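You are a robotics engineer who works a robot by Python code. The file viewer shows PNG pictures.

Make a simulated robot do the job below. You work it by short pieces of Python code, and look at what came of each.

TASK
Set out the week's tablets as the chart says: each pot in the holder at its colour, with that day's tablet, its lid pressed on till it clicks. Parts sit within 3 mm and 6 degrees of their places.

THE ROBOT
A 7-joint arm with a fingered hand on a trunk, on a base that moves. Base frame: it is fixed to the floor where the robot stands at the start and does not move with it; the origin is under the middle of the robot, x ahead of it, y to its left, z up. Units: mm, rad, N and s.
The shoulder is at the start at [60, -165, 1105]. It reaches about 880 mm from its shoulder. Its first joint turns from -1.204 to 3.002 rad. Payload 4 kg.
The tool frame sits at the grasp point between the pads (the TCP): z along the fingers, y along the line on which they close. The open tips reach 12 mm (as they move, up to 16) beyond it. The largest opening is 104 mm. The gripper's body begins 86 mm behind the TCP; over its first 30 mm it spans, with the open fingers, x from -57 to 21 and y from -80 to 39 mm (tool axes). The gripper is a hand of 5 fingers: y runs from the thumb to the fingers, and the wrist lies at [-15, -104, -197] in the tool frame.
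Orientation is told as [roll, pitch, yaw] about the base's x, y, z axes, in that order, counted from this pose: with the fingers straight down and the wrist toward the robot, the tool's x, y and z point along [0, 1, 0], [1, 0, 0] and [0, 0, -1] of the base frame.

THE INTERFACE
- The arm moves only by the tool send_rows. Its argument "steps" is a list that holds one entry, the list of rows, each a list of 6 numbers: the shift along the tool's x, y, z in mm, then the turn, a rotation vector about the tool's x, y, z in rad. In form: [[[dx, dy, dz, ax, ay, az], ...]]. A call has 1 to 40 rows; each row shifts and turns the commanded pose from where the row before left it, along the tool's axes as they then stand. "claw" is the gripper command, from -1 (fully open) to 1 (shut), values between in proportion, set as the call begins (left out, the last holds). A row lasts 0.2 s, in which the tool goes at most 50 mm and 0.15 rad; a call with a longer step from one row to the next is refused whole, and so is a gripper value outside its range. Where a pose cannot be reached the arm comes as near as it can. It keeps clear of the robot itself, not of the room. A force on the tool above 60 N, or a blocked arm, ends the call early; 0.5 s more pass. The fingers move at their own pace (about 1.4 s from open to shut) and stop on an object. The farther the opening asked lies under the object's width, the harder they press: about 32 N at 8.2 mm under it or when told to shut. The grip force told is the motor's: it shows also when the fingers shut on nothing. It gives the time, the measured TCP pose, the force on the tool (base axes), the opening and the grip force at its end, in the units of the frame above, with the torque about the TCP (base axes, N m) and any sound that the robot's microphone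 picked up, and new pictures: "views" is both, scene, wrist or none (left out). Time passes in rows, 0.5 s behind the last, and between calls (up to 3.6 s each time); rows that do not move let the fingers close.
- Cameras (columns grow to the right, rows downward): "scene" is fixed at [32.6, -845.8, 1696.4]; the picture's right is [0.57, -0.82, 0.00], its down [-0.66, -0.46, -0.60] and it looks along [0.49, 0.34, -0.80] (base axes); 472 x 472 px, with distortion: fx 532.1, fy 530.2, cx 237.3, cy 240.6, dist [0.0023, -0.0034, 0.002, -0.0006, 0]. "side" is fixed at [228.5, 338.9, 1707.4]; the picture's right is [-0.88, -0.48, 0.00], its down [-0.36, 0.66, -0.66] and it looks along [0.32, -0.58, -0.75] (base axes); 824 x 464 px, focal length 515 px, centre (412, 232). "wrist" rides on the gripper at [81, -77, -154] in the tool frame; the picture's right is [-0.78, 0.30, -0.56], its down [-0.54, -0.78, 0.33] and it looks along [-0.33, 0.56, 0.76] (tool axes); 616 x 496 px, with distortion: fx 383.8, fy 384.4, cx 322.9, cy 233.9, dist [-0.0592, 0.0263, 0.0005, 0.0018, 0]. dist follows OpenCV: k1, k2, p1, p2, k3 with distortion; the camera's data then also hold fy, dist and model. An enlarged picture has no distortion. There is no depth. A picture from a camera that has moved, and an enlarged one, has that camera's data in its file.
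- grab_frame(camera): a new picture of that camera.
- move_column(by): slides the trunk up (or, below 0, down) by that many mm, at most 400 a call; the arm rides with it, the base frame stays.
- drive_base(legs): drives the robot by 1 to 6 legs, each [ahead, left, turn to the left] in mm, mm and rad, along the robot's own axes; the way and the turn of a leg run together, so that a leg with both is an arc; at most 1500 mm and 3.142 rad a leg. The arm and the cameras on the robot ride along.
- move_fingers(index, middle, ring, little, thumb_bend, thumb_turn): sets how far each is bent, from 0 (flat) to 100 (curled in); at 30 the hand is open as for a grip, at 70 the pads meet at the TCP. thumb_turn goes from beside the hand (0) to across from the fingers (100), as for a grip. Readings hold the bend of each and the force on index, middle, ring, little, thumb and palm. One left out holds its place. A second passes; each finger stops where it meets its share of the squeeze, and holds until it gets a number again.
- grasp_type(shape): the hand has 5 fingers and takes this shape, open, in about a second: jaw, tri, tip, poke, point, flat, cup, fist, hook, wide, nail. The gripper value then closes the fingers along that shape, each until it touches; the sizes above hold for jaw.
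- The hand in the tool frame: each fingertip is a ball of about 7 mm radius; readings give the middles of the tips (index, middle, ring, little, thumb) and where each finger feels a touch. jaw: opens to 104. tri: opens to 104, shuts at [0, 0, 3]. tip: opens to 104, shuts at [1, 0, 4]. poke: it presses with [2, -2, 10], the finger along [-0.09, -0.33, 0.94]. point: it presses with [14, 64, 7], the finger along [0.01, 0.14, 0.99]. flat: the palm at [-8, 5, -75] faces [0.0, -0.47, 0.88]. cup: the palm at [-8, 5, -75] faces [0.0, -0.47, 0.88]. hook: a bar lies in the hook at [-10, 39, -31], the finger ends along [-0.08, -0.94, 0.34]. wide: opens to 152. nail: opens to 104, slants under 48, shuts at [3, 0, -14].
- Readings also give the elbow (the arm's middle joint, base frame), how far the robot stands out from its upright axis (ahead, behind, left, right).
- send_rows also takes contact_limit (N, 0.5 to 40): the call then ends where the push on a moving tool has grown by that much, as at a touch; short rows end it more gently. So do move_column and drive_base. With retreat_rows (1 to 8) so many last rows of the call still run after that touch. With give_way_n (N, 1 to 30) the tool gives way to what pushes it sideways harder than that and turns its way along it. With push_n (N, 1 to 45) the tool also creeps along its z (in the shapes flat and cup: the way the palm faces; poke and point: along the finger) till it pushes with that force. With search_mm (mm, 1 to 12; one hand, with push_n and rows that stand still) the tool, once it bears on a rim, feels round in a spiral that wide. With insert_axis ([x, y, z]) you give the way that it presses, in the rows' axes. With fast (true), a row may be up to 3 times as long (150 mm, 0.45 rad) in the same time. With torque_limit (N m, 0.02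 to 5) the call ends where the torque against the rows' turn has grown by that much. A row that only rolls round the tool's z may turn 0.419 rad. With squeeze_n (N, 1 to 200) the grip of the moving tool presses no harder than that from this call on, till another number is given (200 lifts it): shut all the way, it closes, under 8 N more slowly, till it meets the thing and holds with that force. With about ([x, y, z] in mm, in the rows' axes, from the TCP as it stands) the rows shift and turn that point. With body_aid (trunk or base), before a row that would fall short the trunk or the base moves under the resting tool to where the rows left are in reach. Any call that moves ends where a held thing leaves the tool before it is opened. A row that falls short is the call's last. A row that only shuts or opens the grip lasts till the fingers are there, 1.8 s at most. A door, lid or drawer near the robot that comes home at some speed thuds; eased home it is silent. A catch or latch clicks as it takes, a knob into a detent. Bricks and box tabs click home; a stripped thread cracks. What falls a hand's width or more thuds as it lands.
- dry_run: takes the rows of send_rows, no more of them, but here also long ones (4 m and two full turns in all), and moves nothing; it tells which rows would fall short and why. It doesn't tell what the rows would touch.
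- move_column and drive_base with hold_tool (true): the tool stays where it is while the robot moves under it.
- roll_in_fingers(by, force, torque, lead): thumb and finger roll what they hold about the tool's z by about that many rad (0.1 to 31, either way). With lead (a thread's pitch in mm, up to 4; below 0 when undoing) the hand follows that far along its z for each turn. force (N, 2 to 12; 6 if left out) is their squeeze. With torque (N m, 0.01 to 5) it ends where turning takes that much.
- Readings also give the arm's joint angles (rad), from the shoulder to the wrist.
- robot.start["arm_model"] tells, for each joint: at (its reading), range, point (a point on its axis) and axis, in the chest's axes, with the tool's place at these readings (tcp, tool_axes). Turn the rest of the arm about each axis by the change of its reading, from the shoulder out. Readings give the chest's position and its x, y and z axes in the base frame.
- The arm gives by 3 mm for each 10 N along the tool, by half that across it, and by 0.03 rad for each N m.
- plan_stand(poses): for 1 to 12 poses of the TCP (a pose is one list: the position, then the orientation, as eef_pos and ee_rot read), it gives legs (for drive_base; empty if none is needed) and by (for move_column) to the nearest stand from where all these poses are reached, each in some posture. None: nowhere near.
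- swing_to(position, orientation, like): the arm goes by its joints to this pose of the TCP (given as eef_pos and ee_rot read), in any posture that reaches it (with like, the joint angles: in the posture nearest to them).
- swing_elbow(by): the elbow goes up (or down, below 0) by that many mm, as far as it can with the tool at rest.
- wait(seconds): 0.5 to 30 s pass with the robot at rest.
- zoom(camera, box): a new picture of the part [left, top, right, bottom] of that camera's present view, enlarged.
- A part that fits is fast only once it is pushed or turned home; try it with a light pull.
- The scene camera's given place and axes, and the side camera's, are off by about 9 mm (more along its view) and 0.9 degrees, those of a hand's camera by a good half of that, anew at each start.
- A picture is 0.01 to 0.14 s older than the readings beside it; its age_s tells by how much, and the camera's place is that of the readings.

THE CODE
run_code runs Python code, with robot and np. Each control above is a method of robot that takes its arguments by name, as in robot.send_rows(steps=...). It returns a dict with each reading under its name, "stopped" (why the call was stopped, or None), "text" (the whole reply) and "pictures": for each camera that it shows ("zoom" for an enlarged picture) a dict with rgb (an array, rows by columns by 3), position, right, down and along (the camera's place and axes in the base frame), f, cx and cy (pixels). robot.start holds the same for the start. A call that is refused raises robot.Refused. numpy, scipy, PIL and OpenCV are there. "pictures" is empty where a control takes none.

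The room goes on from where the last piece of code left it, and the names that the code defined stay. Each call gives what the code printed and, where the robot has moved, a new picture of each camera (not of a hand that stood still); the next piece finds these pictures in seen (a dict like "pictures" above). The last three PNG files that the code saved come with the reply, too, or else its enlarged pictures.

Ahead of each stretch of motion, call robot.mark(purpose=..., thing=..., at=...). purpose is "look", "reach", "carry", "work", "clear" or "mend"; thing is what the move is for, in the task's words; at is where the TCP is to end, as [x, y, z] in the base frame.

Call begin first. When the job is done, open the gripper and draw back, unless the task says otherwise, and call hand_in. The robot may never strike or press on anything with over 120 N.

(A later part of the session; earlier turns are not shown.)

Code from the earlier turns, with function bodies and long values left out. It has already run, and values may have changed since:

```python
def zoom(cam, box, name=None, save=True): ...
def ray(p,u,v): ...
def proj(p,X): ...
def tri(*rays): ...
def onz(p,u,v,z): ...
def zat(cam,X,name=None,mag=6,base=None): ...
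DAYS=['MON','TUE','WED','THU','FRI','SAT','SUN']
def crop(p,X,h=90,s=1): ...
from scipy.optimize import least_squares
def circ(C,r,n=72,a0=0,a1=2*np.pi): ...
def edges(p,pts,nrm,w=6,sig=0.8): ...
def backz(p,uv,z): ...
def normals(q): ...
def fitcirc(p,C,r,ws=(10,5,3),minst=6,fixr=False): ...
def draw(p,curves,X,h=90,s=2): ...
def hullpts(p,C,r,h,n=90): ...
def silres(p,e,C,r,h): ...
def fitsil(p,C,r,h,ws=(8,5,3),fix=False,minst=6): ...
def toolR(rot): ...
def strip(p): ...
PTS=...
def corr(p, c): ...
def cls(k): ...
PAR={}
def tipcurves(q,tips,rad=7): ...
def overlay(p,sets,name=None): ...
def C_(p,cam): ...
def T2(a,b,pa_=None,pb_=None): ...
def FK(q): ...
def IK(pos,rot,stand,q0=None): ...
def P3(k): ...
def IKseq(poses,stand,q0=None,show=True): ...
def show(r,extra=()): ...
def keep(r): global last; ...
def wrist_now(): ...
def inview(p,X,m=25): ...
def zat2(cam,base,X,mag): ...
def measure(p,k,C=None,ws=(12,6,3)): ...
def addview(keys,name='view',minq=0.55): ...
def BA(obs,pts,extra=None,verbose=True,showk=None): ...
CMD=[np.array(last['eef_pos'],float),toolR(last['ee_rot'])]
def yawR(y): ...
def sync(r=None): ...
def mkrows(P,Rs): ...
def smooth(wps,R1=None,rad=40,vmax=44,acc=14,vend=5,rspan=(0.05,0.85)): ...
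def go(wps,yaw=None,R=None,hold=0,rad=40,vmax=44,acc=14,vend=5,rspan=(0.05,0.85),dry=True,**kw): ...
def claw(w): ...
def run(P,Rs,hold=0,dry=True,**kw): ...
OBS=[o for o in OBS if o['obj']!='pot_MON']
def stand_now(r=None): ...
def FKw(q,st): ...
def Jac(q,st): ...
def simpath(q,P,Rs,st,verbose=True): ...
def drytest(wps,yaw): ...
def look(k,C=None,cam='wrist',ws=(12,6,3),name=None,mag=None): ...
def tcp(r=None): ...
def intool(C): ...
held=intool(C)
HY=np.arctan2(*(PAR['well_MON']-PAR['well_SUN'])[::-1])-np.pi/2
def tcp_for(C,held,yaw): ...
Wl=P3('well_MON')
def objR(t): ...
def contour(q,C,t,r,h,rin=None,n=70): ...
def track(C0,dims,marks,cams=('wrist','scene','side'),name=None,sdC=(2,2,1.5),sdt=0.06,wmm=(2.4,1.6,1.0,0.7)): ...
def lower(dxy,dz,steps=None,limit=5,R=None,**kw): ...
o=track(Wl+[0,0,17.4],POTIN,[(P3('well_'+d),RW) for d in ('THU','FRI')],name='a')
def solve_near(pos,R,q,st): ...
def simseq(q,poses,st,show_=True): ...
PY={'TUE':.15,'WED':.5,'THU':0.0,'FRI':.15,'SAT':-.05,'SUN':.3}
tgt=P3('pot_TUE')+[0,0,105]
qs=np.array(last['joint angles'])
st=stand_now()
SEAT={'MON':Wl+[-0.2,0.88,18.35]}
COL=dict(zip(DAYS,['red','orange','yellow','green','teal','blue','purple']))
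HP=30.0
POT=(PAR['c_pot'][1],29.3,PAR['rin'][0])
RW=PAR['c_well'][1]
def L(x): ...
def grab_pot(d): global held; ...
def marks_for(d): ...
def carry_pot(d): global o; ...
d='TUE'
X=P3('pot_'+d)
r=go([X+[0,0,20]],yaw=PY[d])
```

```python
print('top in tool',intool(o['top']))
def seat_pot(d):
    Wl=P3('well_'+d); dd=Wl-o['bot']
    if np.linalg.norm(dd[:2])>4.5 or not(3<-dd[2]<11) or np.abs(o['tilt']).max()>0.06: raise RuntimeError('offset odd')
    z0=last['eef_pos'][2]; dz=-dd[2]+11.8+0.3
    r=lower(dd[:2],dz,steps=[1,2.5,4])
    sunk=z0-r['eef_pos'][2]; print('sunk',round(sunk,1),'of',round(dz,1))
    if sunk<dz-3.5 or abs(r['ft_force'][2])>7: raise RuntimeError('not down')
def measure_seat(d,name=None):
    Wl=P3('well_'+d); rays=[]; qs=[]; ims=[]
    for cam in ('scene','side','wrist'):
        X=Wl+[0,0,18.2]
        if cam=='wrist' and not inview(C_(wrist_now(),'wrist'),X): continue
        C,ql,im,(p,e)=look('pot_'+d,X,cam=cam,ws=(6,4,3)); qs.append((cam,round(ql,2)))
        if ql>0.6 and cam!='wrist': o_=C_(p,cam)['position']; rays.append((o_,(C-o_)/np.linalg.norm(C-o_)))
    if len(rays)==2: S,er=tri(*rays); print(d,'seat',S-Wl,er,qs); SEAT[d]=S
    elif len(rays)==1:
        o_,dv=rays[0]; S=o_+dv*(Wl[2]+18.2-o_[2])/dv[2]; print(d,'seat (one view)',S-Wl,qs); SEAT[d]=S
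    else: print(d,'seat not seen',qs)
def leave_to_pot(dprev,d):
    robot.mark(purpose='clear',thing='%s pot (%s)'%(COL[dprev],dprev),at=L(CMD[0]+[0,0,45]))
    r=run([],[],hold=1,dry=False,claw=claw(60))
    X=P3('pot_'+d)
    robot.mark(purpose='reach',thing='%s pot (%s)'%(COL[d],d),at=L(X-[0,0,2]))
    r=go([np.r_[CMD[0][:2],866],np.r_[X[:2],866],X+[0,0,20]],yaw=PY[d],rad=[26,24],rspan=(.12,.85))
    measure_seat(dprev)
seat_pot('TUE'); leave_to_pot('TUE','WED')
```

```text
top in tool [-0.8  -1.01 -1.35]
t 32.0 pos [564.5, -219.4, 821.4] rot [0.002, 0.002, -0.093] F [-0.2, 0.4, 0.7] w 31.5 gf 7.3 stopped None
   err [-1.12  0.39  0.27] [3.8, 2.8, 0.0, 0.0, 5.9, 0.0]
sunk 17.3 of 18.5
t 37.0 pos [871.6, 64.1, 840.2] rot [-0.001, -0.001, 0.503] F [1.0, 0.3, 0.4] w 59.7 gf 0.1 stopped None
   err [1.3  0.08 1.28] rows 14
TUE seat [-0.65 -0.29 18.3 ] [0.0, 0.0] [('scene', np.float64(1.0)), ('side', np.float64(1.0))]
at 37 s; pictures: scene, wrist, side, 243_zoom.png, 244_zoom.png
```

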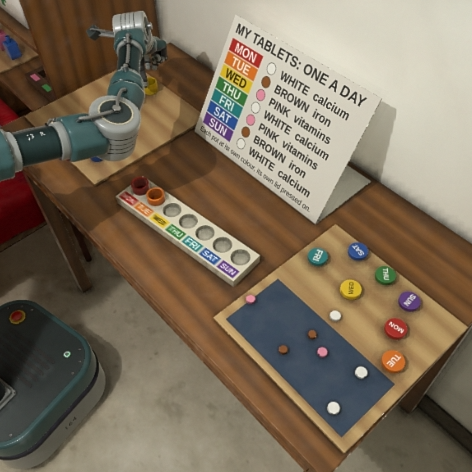

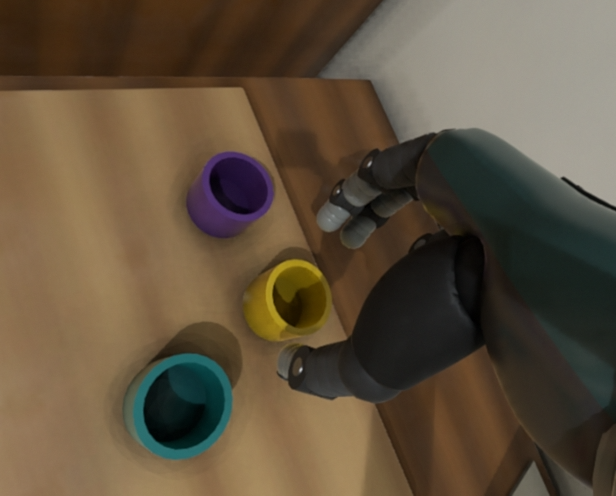

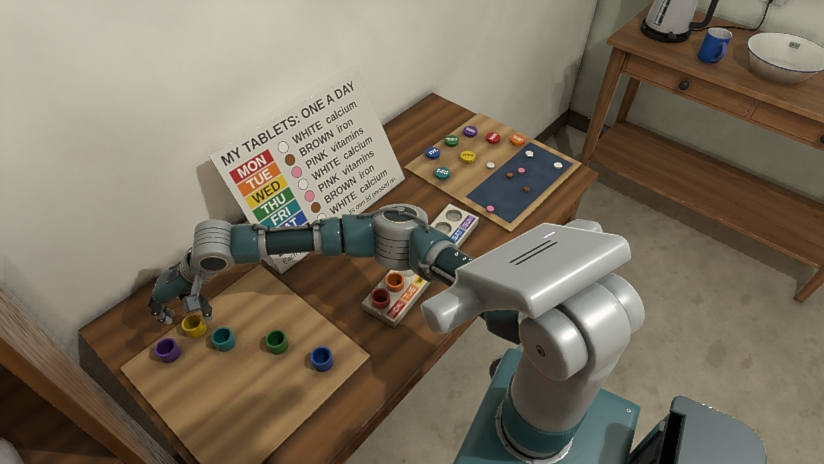

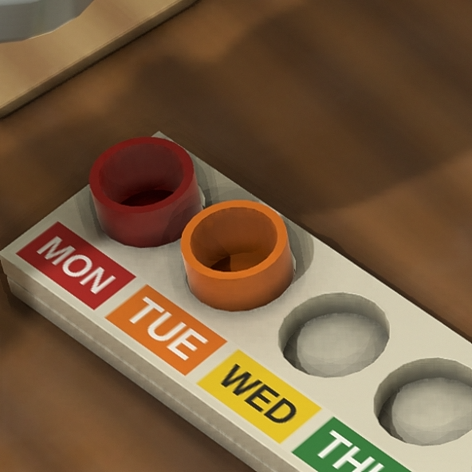

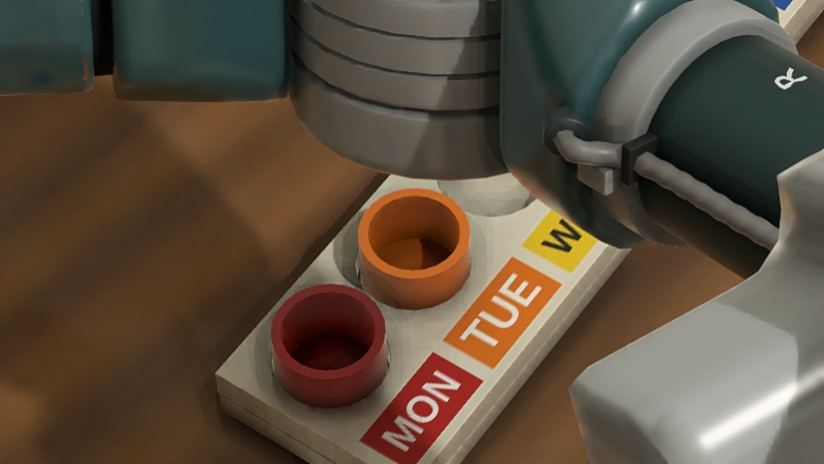

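```python
SEAT['MON']=P3('well_MON')+[-0.2,0.88,18.3]
def grab_pot(d):
    global held
    k='pot_'+d; X=P3(k)
    C,ql,im,_=look(k,name='a'); print('hover: pot',C-X,round(ql,2))
    if ql<0.55 or np.linalg.norm(C-X)>4: raise RuntimeError('pot not where expected')
    p,R=tcp(); dxy=(C-p)[:2]-(R@np.array([0,-0.5,0]))[:2]
    r=go([np.r_[CMD[0][:2]+dxy,X[2]-2.5]],acc=8,vend=4)
    r=run([],[],hold=1,dry=False,claw=1,squeeze_n=10); show(r,['finger forces','touch'])
    C,ql,im,_=look(k,ws=(8,5,3)); h_=intool(C); print('held',h_,round(ql,2))
    held=np.array([-0.5,-0.8,-2.5])
    if not(26<r['gripper_width']<36) or ql<0.45: raise RuntimeError('grip unclear')
grab_pot('WED'); carry_pot('WED'); print('top in tool',intool(o['top']))
```

```text
hover: pot [1.02 0.64 0.  ] 1.0
t 38.1 pos [872.0, 64.2, 816.4] rot [0.0, 0.0, 0.499] F [-0.2, -0.3, -0.3] w 59.7 gf 0.0 stopped None
   err [ 1.54 -0.62 -0.02] rows 4
t 39.8 pos [872.4, 64.1, 816.5] rot [0.0, 0.0, 0.499] F [0.1, 0.1, 1.1] w 32.5 gf 7.4 stopped None
   finger forces [2.9, 2.9, 0.0, 0.0, 6.2, 0.0]
   touch [[7.0, 18.6, 3.5], [-6.5, 17.2, 3.9], None, None, [1.0, -19.8, 3.8]]
held [ 2.01 -1.24 -2.42] 0.92
t 44.2 pos [558.9, -269.1, 839.7] rot [0.0, 0.005, -0.1] F [-0.3, -0.3, 0.4] w 31.9 gf 9.9 stopped None
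   err [-1.17  0.26  0.84] rows 16
[('wrist', 'obj', 0.77), ('wrist', 'mark', 0.37), ('wrist', 'mark', 1.0), ('scene', 'obj', 0.67), ('side', 'obj', 0.64), ('wrist', 'mark', 1.0), ('wrist', 'mark', 1.0), ('wrist', 'mark', 0.72)]
bottom - well [-0.26  2.7   7.46] tilt deg [0.32 0.64] view [ 0.34  1.7  -0.55] sd [0.08 0.07 0.09]
top in tool [ 1.89  0.2  -1.41]
at 44 s; pictures: scene, wrist, side, a.png, b.png
```

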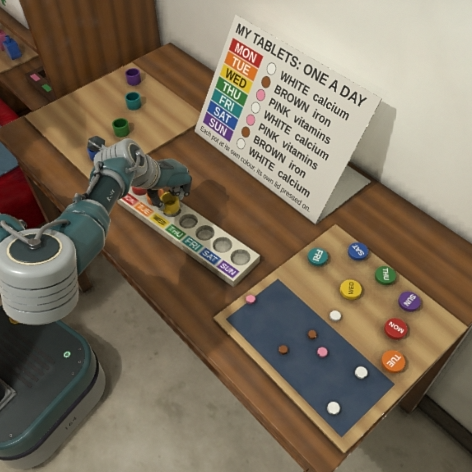

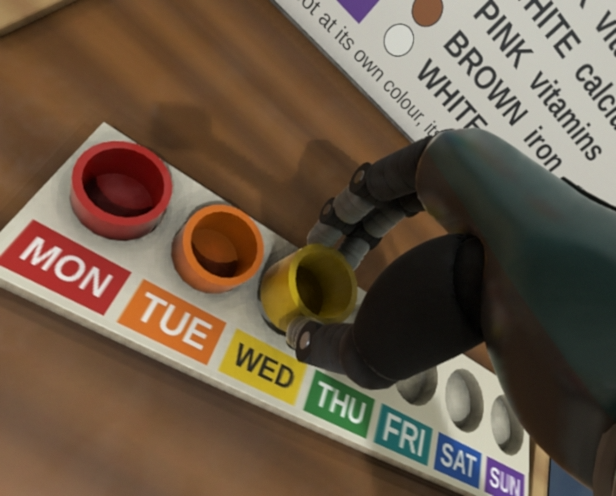

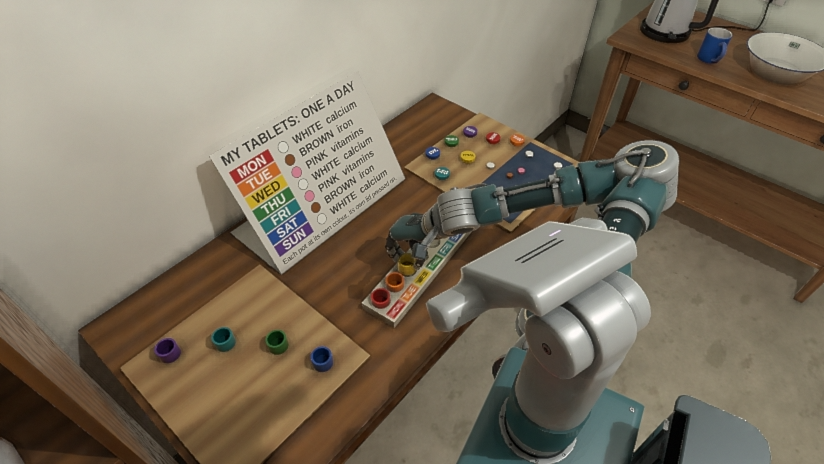

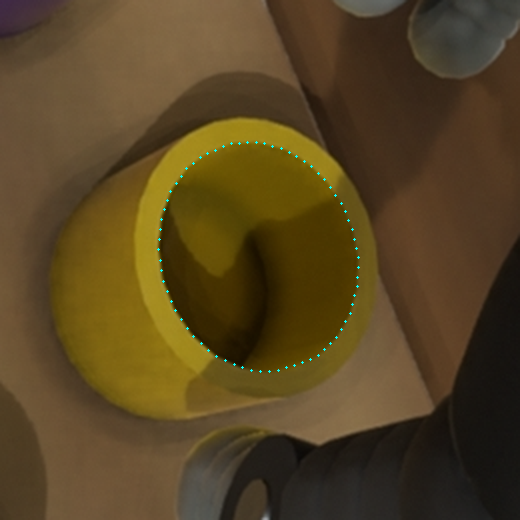

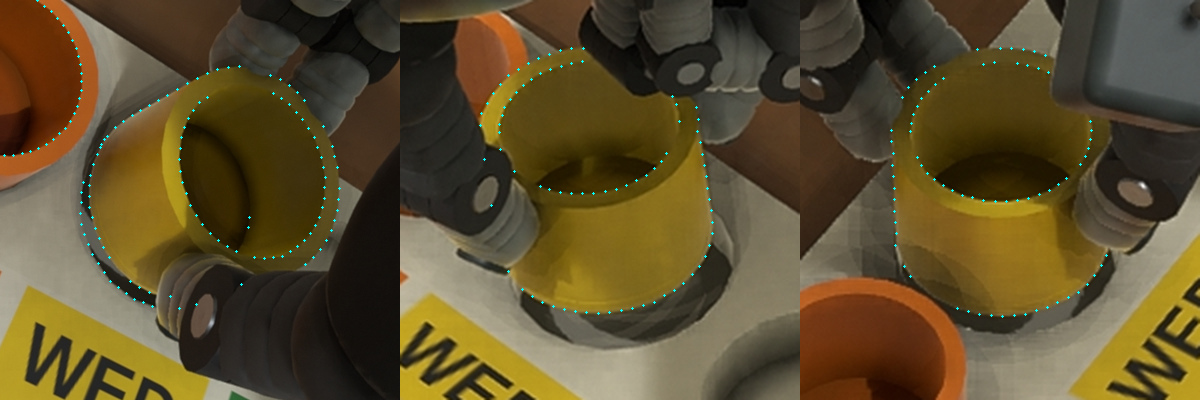

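```python
def ranged(p,e,C,rknown):
    q=C_(p,'wrist'); X=backz(q,e,C[2])
    s=least_squares(lambda x:np.hypot(X[:,0]-x[0],X[:,1]-x[1])-x[2],[C[0],C[1],rknown],loss='cauchy',f_scale=.2)
    return q['position']+(np.r_[s.x[:2],C[2]]-q['position'])*rknown/s.x[2]
def grab_pot(d):
    global held
    k='pot_'+d; X=P3(k)
    C,ql,im,(p_,e)=look(k,name='a'); print('hover: pot',C-X,round(ql,2))
    if ql<0.55 or np.linalg.norm(C-X)>4: raise RuntimeError('pot not where expected')
    C2=ranged(p_,e,C,POT[2]); print('ranged',C2-X); C=(C+C2)/2
    p,R=tcp(); dxy=(C-p)[:2]-(R@np.array([0,-0.5,0]))[:2]
    r=go([np.r_[CMD[0][:2]+dxy,X[2]-2.5]],acc=8,vend=4)
    r=run([],[],hold=1,dry=False,claw=1,squeeze_n=10); show(r,['finger forces'])
    C,ql,im,(p_,e)=look(k,ws=(8,5,3)); h_=intool(C); h2=intool(ranged(p_,e,C,POT[2])); print('held',h_,h2,round(ql,2))
    held=(h_+h2)/2; held[1]=-0.8
    if not(26<r['gripper_width']<36) or ql<0.45: raise RuntimeError('grip unclear')
seat_pot('WED'); leave_to_pot('WED','THU'); grab_pot('THU'); carry_pot('THU'); print('top in tool',intool(o['top']))
```

```text
t 45.6 pos [560.5, -270.6, 819.9] rot [-0.001, 0.004, -0.099] F [-0.2, -0.1, 2.0] w 31.9 gf 9.9 stopped None
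   err [0.18 1.47 0.6 ] [4.8, 4.3, 0.0, 0.0, 9.8, 0.0]
sunk 19.8 of 19.6
t 50.1 pos [699.6, 13.6, 840.2] rot [-0.003, -0.001, -0.005] F [0.0, 2.2, 0.6] w 59.9 gf 0.0 stopped None
   err [0.14 0.37 1.28] rows 12
WED seat [ 0.86 -0.33 18.18] [0.0, 0.0] [('scene', np.float64(1.0)), ('side', np.float64(0.79))]
hover: pot [-1.07  1.72  0.  ] 0.99
ranged [-0.21  0.87 -1.84]
t 51.2 pos [700.2, 13.5, 818.2] rot [-0.001, -0.001, -0.004] F [0.0, -0.9, 0.4] w 59.9 gf 0.1 stopped None
   err [ 1.01 -0.65  1.78] rows 4
t 53.1 pos [700.3, 13.5, 818.4] rot [-0.003, -0.001, -0.004] F [0.1, -0.5, 0.1] w 31.6 gf 9.8 stopped None
   finger forces [4.9, 4.6, 0.1, 0.0, 9.4, 0.0]
held [-0.59 -1.54 -0.52] [-1.22 -0.89  0.67] 0.97
t 56.2 pos [554.2, -317.8, 841.5] rot [0.003, 0.001, -0.096] F [0.6, 0.0, 0.4] w 31.6 gf 10.3 stopped None
   err [-1.    0.86  0.07] rows 13
[('wrist', 'obj', 0.62), ('wrist', 'mark', 0.47), ('wrist', 'mark', 1.0), ('scene', 'obj', 0.49), ('side', 'obj', 0.57), ('wrist', 'mark', 1.0), ('wrist', 'mark', 1.0)]
bottom - well [-1.41  0.68  9.31] tilt deg [ 1.14 -0.29] view [ 1.29 -0.02  0.1 ] sd [0.1  0.07 0.1 ]
top in tool [-1.72 -1.28 -1.46]
at 56 s; pictures: scene, wrist, side, a.png, b.png
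```

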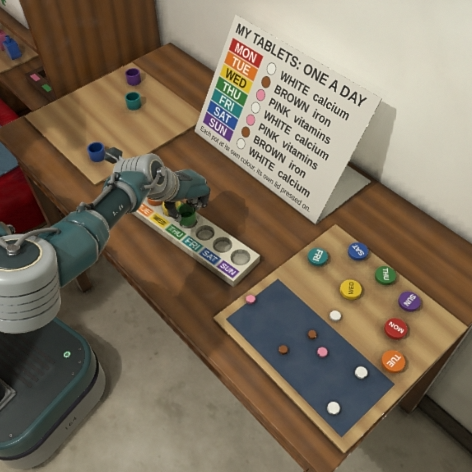

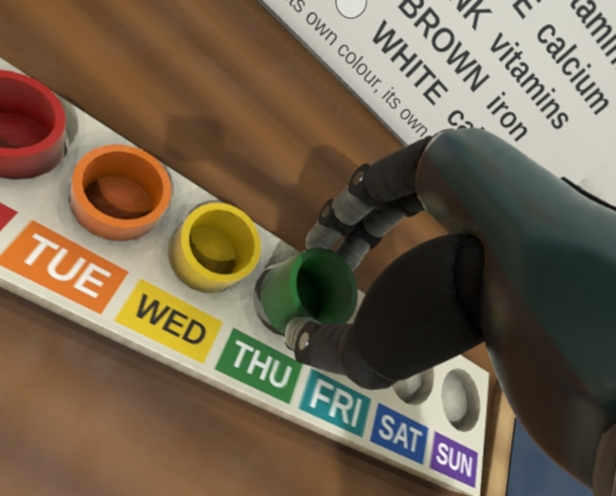

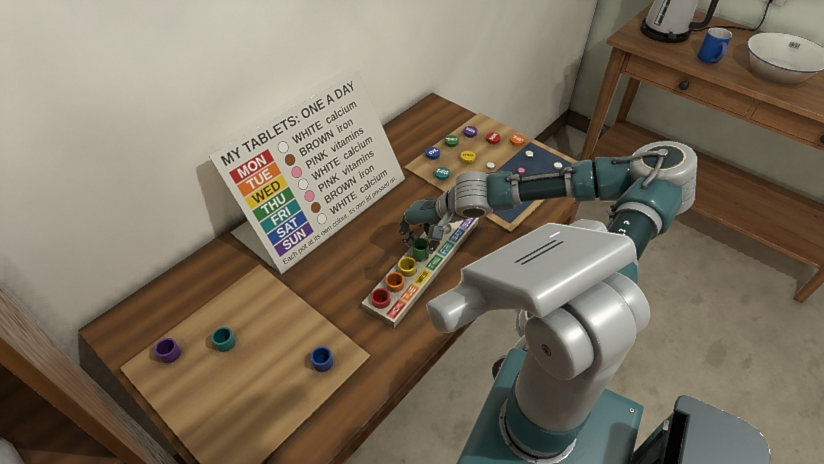

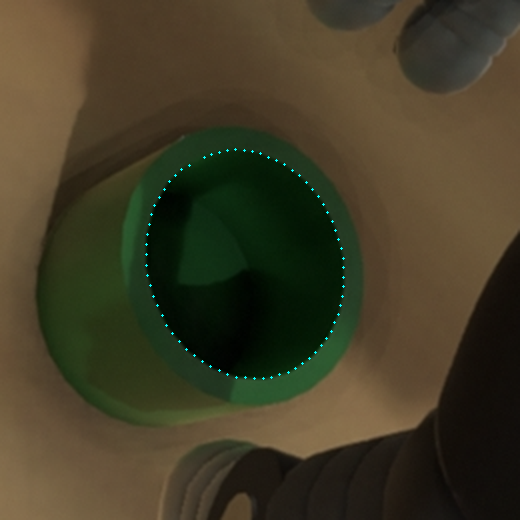

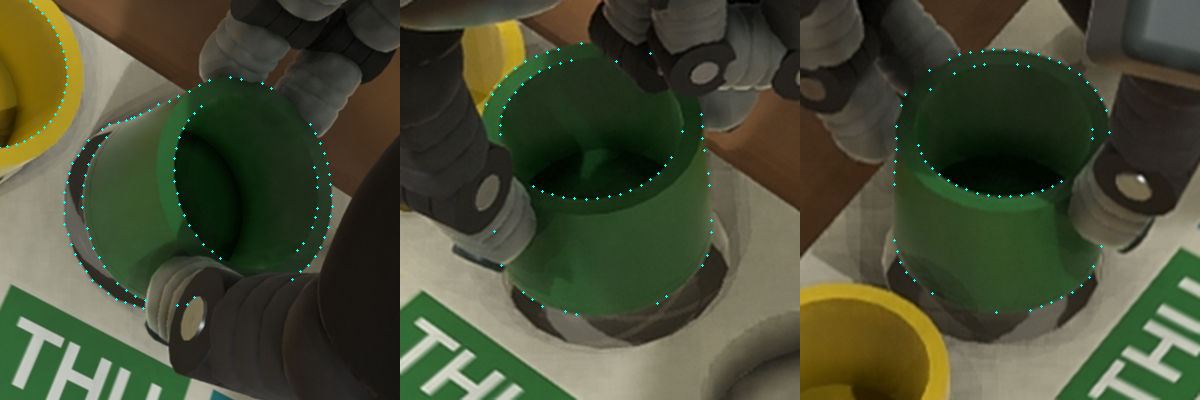

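```python
seat_pot('THU'); leave_to_pot('THU','FRI'); grab_pot('FRI'); carry_pot('FRI'); print('top in tool',intool(o['top']),last['joint angles'],last['elbow'])
```

```text
t 57.8 pos [556.9, -319.8, 821.2] rot [0.003, -0.001, -0.098] F [0.2, 0.6, 2.4] w 31.6 gf 9.8 stopped None
   err [ 0.3  -0.46  1.18] [5.2, 4.8, 0.1, 0.1, 9.7, 0.0]
sunk 20.3 of 21.4
t 62.9 pos [797.8, 58.3, 837.9] rot [-0.002, 0.004, 0.147] F [0.3, 0.4, -0.5] w 61.8 gf 0.0 stopped None
   err [ 1.11 -0.59 -1.02] rows 15
THU seat (one view) [ 0.49  0.27 18.2 ] [('scene', np.float64(1.0)), ('side', np.float64(0.17))]
hover: pot [-0.66  1.98  0.  ] 1.0
ranged [-0.33  1.75 -0.62]
t 64.2 pos [796.3, 60.8, 816.8] rot [0.0, 0.003, 0.147] F [-0.6, 0.2, -1.0] w 61.8 gf 0.0 stopped None
   err [ 0.72 -0.63  0.38] rows 4
t 66.1 pos [796.3, 60.5, 817.0] rot [0.0, 0.003, 0.147] F [0.6, 0.3, 0.1] w 31.8 gf 7.5 stopped None
   finger forces [3.6, 3.4, 0.1, 0.0, 6.8, 0.0]
held [-2.44 -1.   -1.92] [-2.98 -0.5  -0.95] 0.92
t 69.7 pos [551.7, -366.7, 841.7] rot [-0.001, -0.001, -0.096] F [-0.2, -1.2, -0.3] w 31.9 gf 10.0 stopped None
   err [ 1.19 -0.07  1.78] rows 16
[('wrist', 'obj', 0.68), ('wrist', 'mark', 0.43), ('wrist', 'mark', 1.0), ('scene', 'obj', 0.68), ('side', 'obj', 0.63), ('wrist', 'mark', 1.0)]
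bottom - well [0.48 1.66 9.86] tilt deg [ 0.25 -0.66] view [ 0.2  -1.35  0.11] sd [0.08 0.07 0.09]
top in tool [-1.21 -2.01 -1.81] [0.984, 1.871, -1.33, 2.018, 1.299, -0.595, 0.445] [146.4, -397.9, 1153.8]
at 70 s; pictures: scene, wrist, side, a.png, b.png
```

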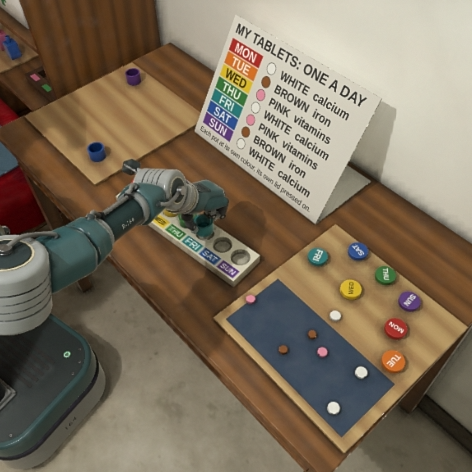

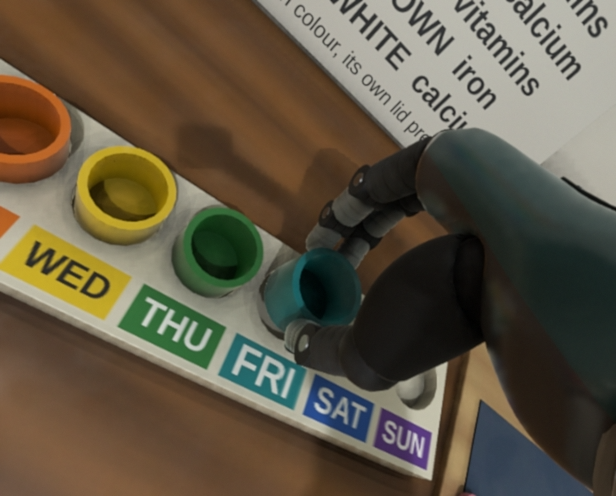

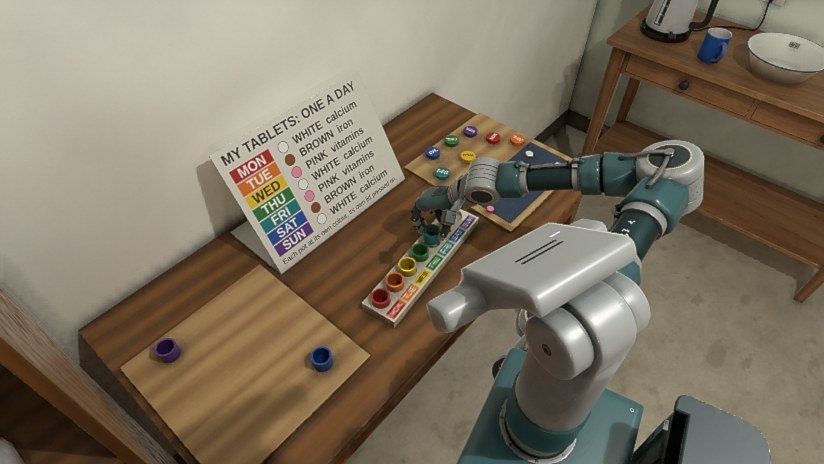

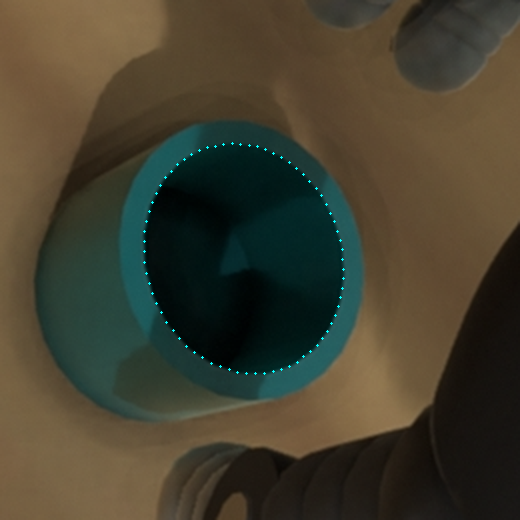

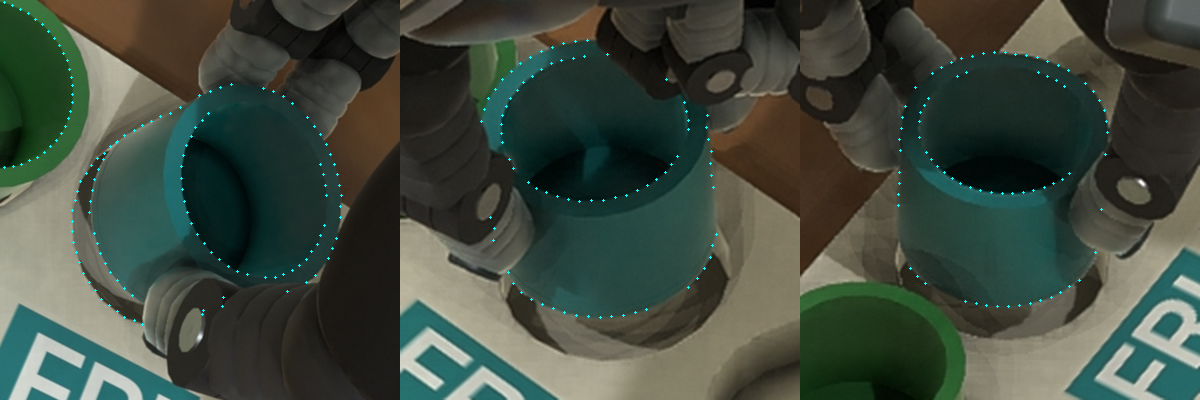

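```python
seat_pot('FRI'); leave_to_pot('FRI','SAT'); grab_pot('SAT'); carry_pot('SAT'); print('top in tool',intool(o['top']),last['joint angles'],last['elbow'])
```

```text
t 71.4 pos [550.2, -368.2, 818.7] rot [-0.001, -0.001, -0.096] F [-0.8, -0.2, 3.8] w 31.9 gf 9.7 stopped None
   err [0.17 0.09 0.74] [4.9, 4.7, 0.0, 0.1, 10.2, 0.0]
sunk 23.0 of 22.0
t 77.0 pos [600.9, -0.0, 838.9] rot [0.002, -0.002, -0.051] F [-0.9, -0.8, 0.6] w 60.9 gf 0.0 stopped None
   err [ 1.28 -1.26 -0.02] rows 13
FRI seat (one view) [-0.71 -0.81 18.2 ] [('scene', np.float64(1.0)), ('side', np.float64(0.17))]
hover: pot [-0.83  0.13  0.  ] 1.0
ranged [-0.15 -0.58 -1.52]
t 78.1 pos [598.9, 3.4, 817.4] rot [0.002, -0.002, -0.051] F [-0.1, 0.3, -0.4] w 60.9 gf 0.0 stopped None
   err [0.55 1.13 0.98] rows 4
t 80.0 pos [598.7, 3.3, 817.5] rot [0.002, -0.002, -0.051] F [0.8, 0.2, 0.2] w 31.6 gf 9.8 stopped None
   finger forces [4.4, 4.5, 0.0, 0.0, 8.7, 0.0]
held [-1.51 -1.99 -1.43] [-2.16 -1.35 -0.21] 0.97
t 83.4 pos [544.5, -416.2, 840.2] rot [0.002, -0.001, -0.099] F [0.3, 0.6, -0.4] w 31.2 gf 10.0 stopped None
   err [-1.01  1.02 -0.33] rows 15
[('wrist', 'obj', 0.67), ('wrist', 'mark', 0.4), ('wrist', 'mark', 1.0), ('scene', 'obj', 0.45), ('side', 'obj', 0.64), ('wrist', 'mark', 1.0)]
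bottom - well [-0.36  1.77  8.57] tilt deg [ 0.62 -0.36] view [0.36 0.29 1.15] sd [0.09 0.07 0.1 ]
top in tool [-1.36 -0.37 -2.02] [0.942, 1.894, -1.319, 1.876, 1.543, -0.539, 0.166] [140.1, -392.9, 1159.7]
at 83 s; pictures: scene, wrist, side, a.png, b.png
```

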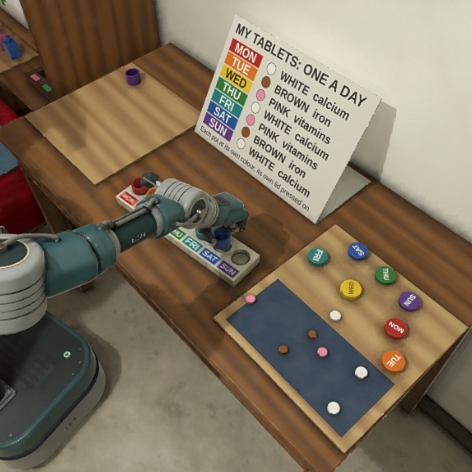

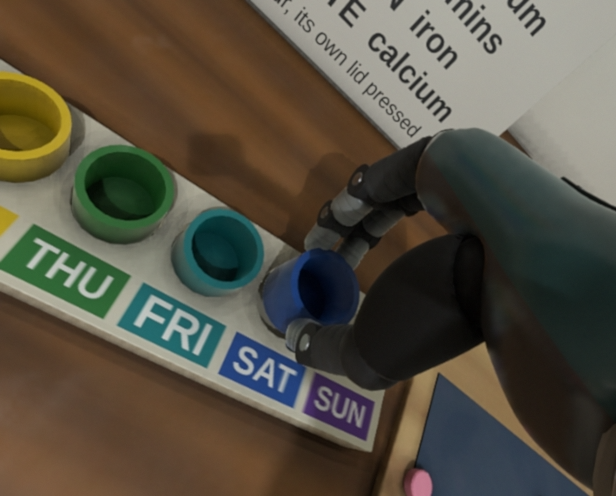

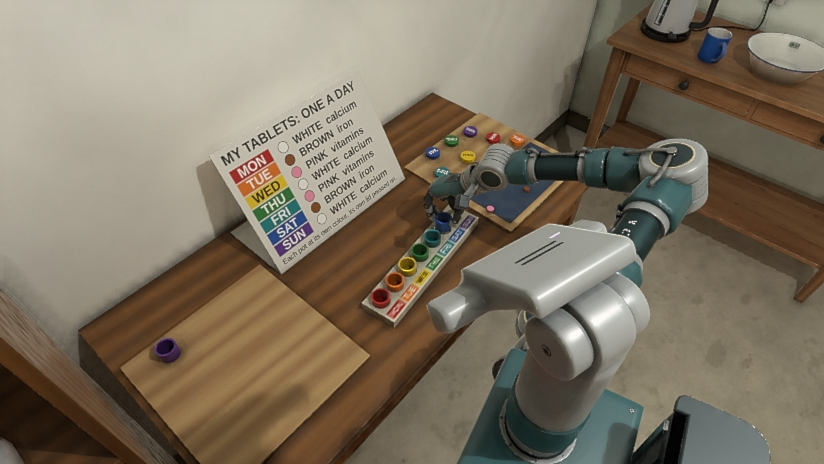

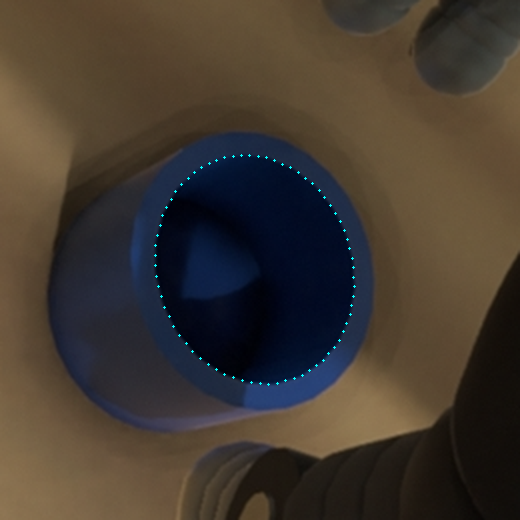

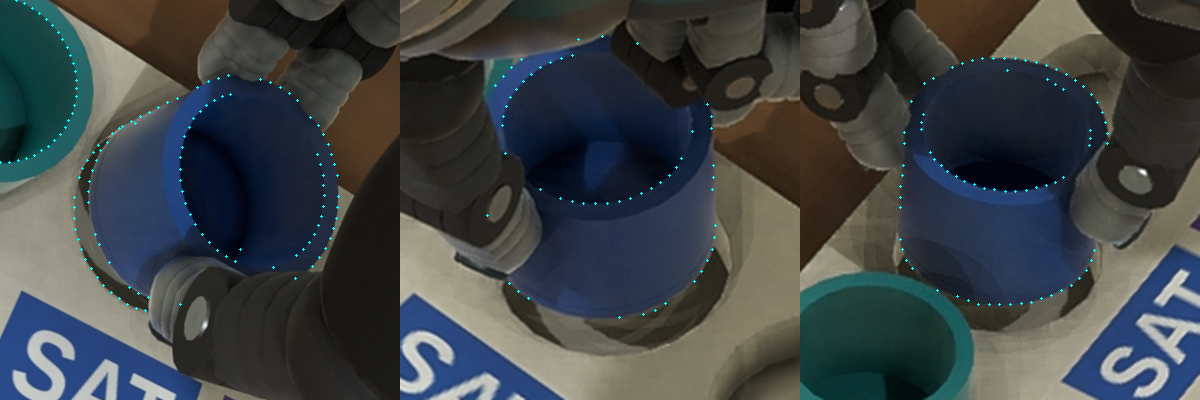

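```python
PY['SUN']=0.4
seat_pot('SAT'); leave_to_pot('SAT','SUN'); grab_pot('SUN'); carry_pot('SUN'); print('top in tool',intool(o['top']),last['joint angles'],last['elbow'])
```

```text
t 85.0 pos [547.8, -419.9, 819.8] rot [0.002, -0.003, -0.099] F [0.1, -0.2, 1.4] w 31.3 gf 10.0 stopped None
   err [ 1.93 -0.91 -0.07] [4.9, 4.9, 0.0, 0.0, 8.9, 0.0]
sunk 20.4 of 20.7
t 91.0 pos [874.9, 129.1, 841.0] rot [0.0, 0.005, 0.395] F [-0.1, -0.4, -0.5] w 61.3 gf 0.0 stopped None
   err [-0.82 -0.99  2.08] rows 19
SAT seat [-0.13 -0.9  18.14] [0.0, 0.0] [('scene', np.float64(1.0)), ('side', np.float64(1.0))]
hover: pot [0.59 1.78 0.  ] 1.0
ranged [ 0.97  1.63 -0.63]
t 92.1 pos [878.7, 132.2, 817.2] rot [0.0, 0.005, 0.398] F [0.6, 0.4, 0.5] w 61.3 gf 0.1 stopped None
   err [ 0.91 -0.78  0.78] rows 4
t 94.0 pos [878.7, 132.0, 817.3] rot [0.0, 0.004, 0.396] F [-0.1, 0.0, 0.1] w 31.0 gf 9.8 stopped None
   finger forces [5.1, 4.8, 0.0, 0.0, 9.3, 0.1]
held [-0.55 -0.29 -1.62] [-1.02  0.18 -0.75] 0.96
t 98.6 pos [540.3, -467.6, 840.2] rot [0.004, 0.002, -0.095] F [-0.8, 0.6, 0.0] w 31.0 gf 9.5 stopped None
   err [-0.28  0.41  0.03] rows 21
[('wrist', 'obj', 0.86), ('wrist', 'mark', 0.45), ('wrist', 'mark', 1.0), ('scene', 'obj', 0.38), ('side', 'obj', 0.63), ('wrist', 'mark', 1.0)]
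bottom - well [-0.82 -0.45  8.88] tilt deg [-0.52 -0.1 ] view [ 0.1  -0.8  -0.45] sd [0.1  0.08 0.11]
top in tool [-1.42 -1.34 -2.34] [1.019, 1.88, -1.384, 1.709, 1.78, -0.569, -0.141] [142.9, -393.8, 1150.4]
at 99 s; pictures: scene, wrist, side, a.png, b.png
```

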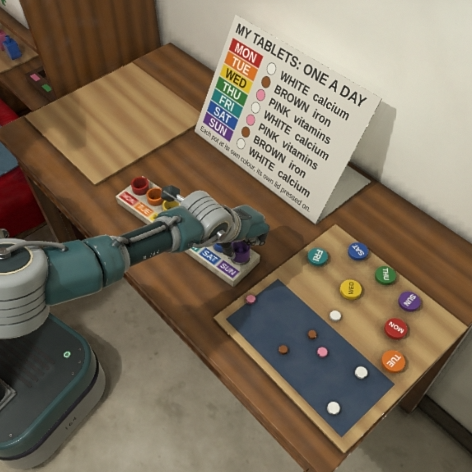

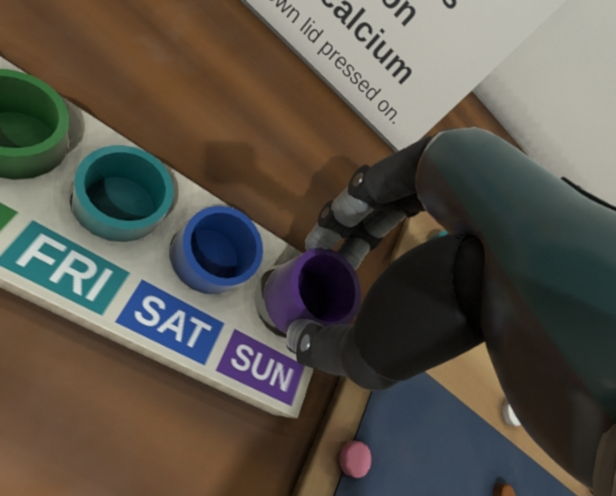

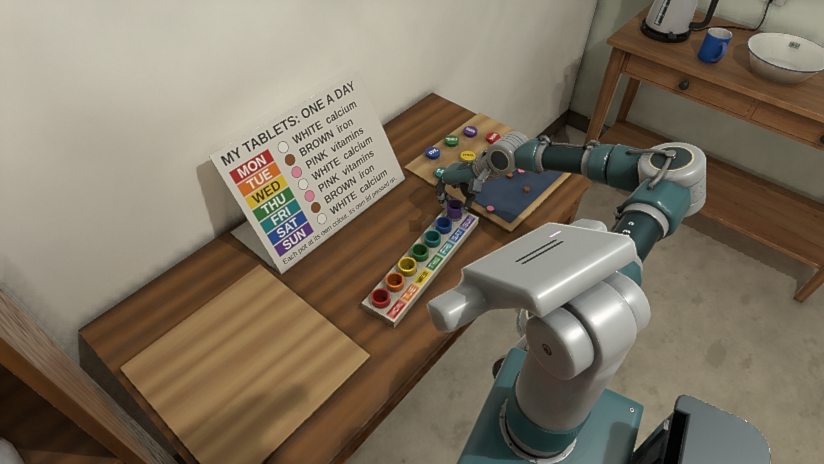

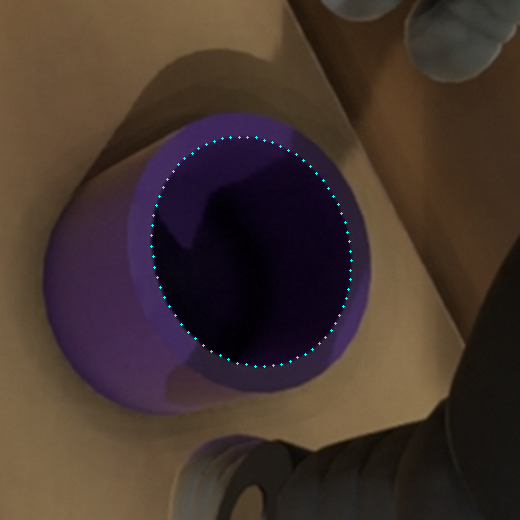

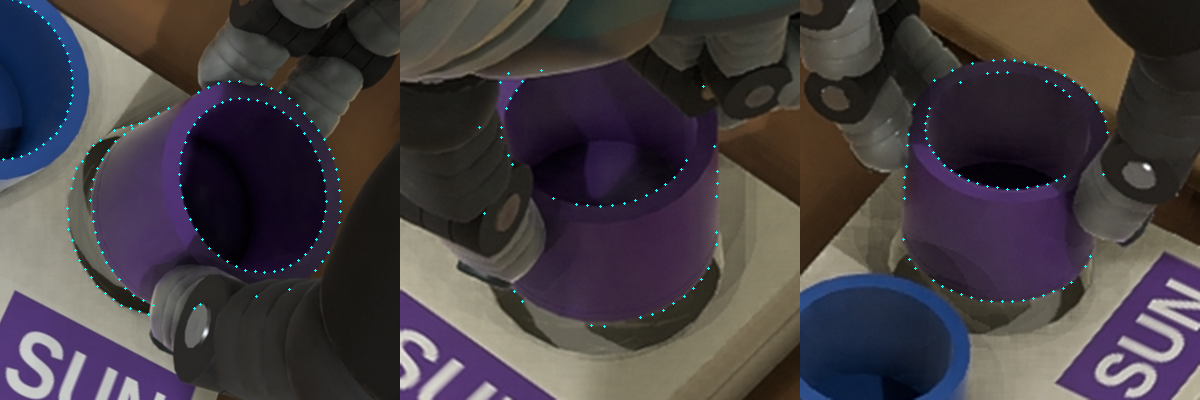

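```python
seat_pot('SUN')
robot.mark(purpose='clear',thing='purple pot (SUN)',at=L(CMD[0]+[0,0,70]))
r=run([],[],hold=1,dry=False,claw=claw(60))
r=go([CMD[0]+[0,0,70]],vend=8)
measure_seat('SUN')
TAB={'MON':'W2','TUE':'B1','WED':'P1','THU':'W1','FRI':'P2','SAT':'B2','SUN':'W3'}
TY={'W2':-.35,'B1':-.35,'P1':-.35,'W1':-.3,'P2':-.15,'B2':-.3,'W3':-.45}
LY={d:-.25 for d in DAYS}
seq=[]
for d in DAYS: seq+=[('tab'+TAB[d],P3('tab_'+TAB[d]),TY[TAB[d]]),('pot'+d,SEAT[d]+[0,0,5],HY)]
for d in DAYS: seq+=[('lid'+d,P3('lid_'+d),LY[d]),('pot'+d,SEAT[d]+[0,0,10],HY)]
q=np.array(last['joint angles'])
for b in ((30,-290),):
    stB=(np.array([b[0]+6,b[1]-4,1105.]),np.eye(3)); print(b); simseq(q,seq,stB)
```

```text
t 100.3 pos [541.5, -468.6, 819.3] rot [0.002, 0.0, -0.095] F [-1.1, 0.7, 4.1] w 31.0 gf 10.3 stopped None
   err [ 0.09 -1.04  0.11] [4.9, 4.7, 0.0, 0.0, 10.4, 0.1]
sunk 20.9 of 21.0
t 103.2 pos [542.0, -468.2, 887.5] rot [0.002, 0.002, -0.095] F [-0.4, -0.4, 0.6] w 61.7 gf 0.1 stopped None
   err [ 0.59 -0.64 -1.69] rows 5
SUN seat [ 0.1  -0.75 18.15] [0.0, 0.0] [('scene', np.float64(1.0)), ('side', np.float64(1.0)), ('wrist', np.float64(1.0))]
(30, -290)
tabW2 [ 0.91  1.74 -1.35  1.88  1.01 -0.61  0.87] mar 0.64 4 dq 0.22 elb [  69. -793. 1133.] err 0.0
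potMON [ 1.19  0.15 -1.39  1.68  0.56 -1.69  1.47] mar 0.28 4 dq 0.08 elb [ 412. -488.  983.] err 0.0
tabB1 [ 0.93  1.61 -1.32  2.11  0.74 -0.9   1.22] mar 0.28 4 dq 0.08 elb [ 104. -795. 1107.] err 0.0
potTUE [ 1.17  0.3  -1.37  1.82  0.57 -1.68  1.46] mar 0.28 4 dq 0.08 elb [ 401. -538.  981.] err 0.0
tabP1 [ 0.9   1.7  -1.34  2.09  0.78 -0.78  1.16] mar 0.25 4 dq 0.08 elb [  78. -794. 1126.] err 0.0
potWED [ 1.15  0.45 -1.35  1.93  0.58 -1.66  1.43] mar 0.26 4 dq 0.08 elb [ 385. -585.  982.] err 0.0
tabW1 [ 0.97  1.46 -1.27  1.89  0.86 -0.88  1.01] mar 0.35 6 dq 0.07 elb [ 144. -791. 1081.] err 0.0
potTHU [ 1.13  0.6  -1.32  2.02  0.6  -1.61  1.39] mar 0.4 4 dq 0.07 elb [ 362. -630.  986.] err 0.0
tabP2 [ 0.94  1.36 -1.3   2.3   0.61 -1.15  1.3 ] mar 0.21 4 dq 0.08 elb [ 170. -784. 1059.] err 0.0
potFRI [ 1.11  0.75 -1.3   2.09  0.63 -1.54  1.34] mar 0.21 4 dq 0.08 elb [ 332. -674.  995.] err 0.0
tabB2 [ 0.86  1.73 -1.35  2.31  0.61 -0.86  1.34] mar 0.17 4 dq 0.08 elb [  72. -793. 1133.] err 0.0
potSAT [ 1.08  0.91 -1.26  2.13  0.66 -1.45  1.28] mar 0.18 4 dq 0.08 elb [ 296. -711. 1006.] err 0.0
tabW3 [ 0.82  1.96 -1.44  2.11  0.73 -0.53  1.24] mar 0.21 4 dq 0.08 elb [  18. -777. 1184.] err 0.0
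potSUN [ 1.04  1.05 -1.22  2.15  0.7  -1.35  1.2 ] mar 0.25 4 dq 0.07 elb [ 257. -741. 1019.] err 0.0
lidMON [ 0.97  1.42 -1.2   1.49  1.24 -0.74  0.45] mar 0.36 4 dq 0.09 elb [ 156. -788. 1074.] err 0.0
potMON [ 1.17  0.15 -1.35  1.69  0.54 -1.71  1.45] mar 0.3 6 dq 0.09 elb [ 410. -486.  978.] err 0.0
lidTUE [ 0.91  1.61 -1.25  1.61  1.33 -0.61  0.42] mar 0.3 6 dq 0.11 elb [ 104. -795. 1108.] err 0.0
potTUE [ 1.15  0.29 -1.33  1.82  0.55 -1.71  1.43] mar 0.3 6 dq 0.11 elb [ 400. -535.  975.] err 0.0
lidWED [ 1.    1.28 -1.18  1.67  0.95 -0.92  0.8 ] mar 0.3 6 dq 0.07 elb [ 196. -776. 1051.] err 0.0
potWED [ 1.13  0.44 -1.31  1.93  0.57 -1.68  1.4 ] mar 0.33 6 dq 0.06 elb [ 383. -583.  977.] err 0.0
lidTHU [ 1.08  1.1  -1.15  1.29  1.07 -0.9   0.52] mar 0.33 6 dq 0.08 elb [ 249. -750. 1033.] err 0.0
potTHU [ 1.11  0.59 -1.29  2.02  0.6  -1.63  1.37] mar 0.37 6 dq 0.09 elb [ 361. -628.  982.] err 0.0
lidFRI [ 1.04  1.08 -1.19  1.7   0.8  -1.1   0.97] mar 0.37 6 dq 0.06 elb [ 252. -746. 1024.] err 0.0
potFRI [ 1.09  0.75 -1.26  2.09  0.62 -1.56  1.32] mar 0.42 4 dq 0.06 elb [ 331. -672.  990.] err 0.0
lidSAT [ 1.1   0.99 -1.17  1.35  0.93 -0.99  0.69] mar 0.42 4 dq 0.09 elb [ 279. -729. 1023.] err 0.0
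potSAT [ 1.07  0.9  -1.23  2.14  0.66 -1.47  1.26] mar 0.38 4 dq 0.09 elb [ 296. -710. 1003.] err 0.0
lidSUN [ 1.05  1.2  -1.15  1.22  1.23 -0.82  0.33] mar 0.38 4 dq 0.1 elb [ 221. -765. 1044.] err 0.0
potSUN [ 1.04  1.06 -1.21  2.16  0.71 -1.36  1.2 ] mar 0.36 4 dq 0.11 elb [ 258. -742. 1020.] err 0.0
at 103 s; pictures: scene, wrist, side, 362_zoom.png, 363_zoom.png, 366_zoom.png
```

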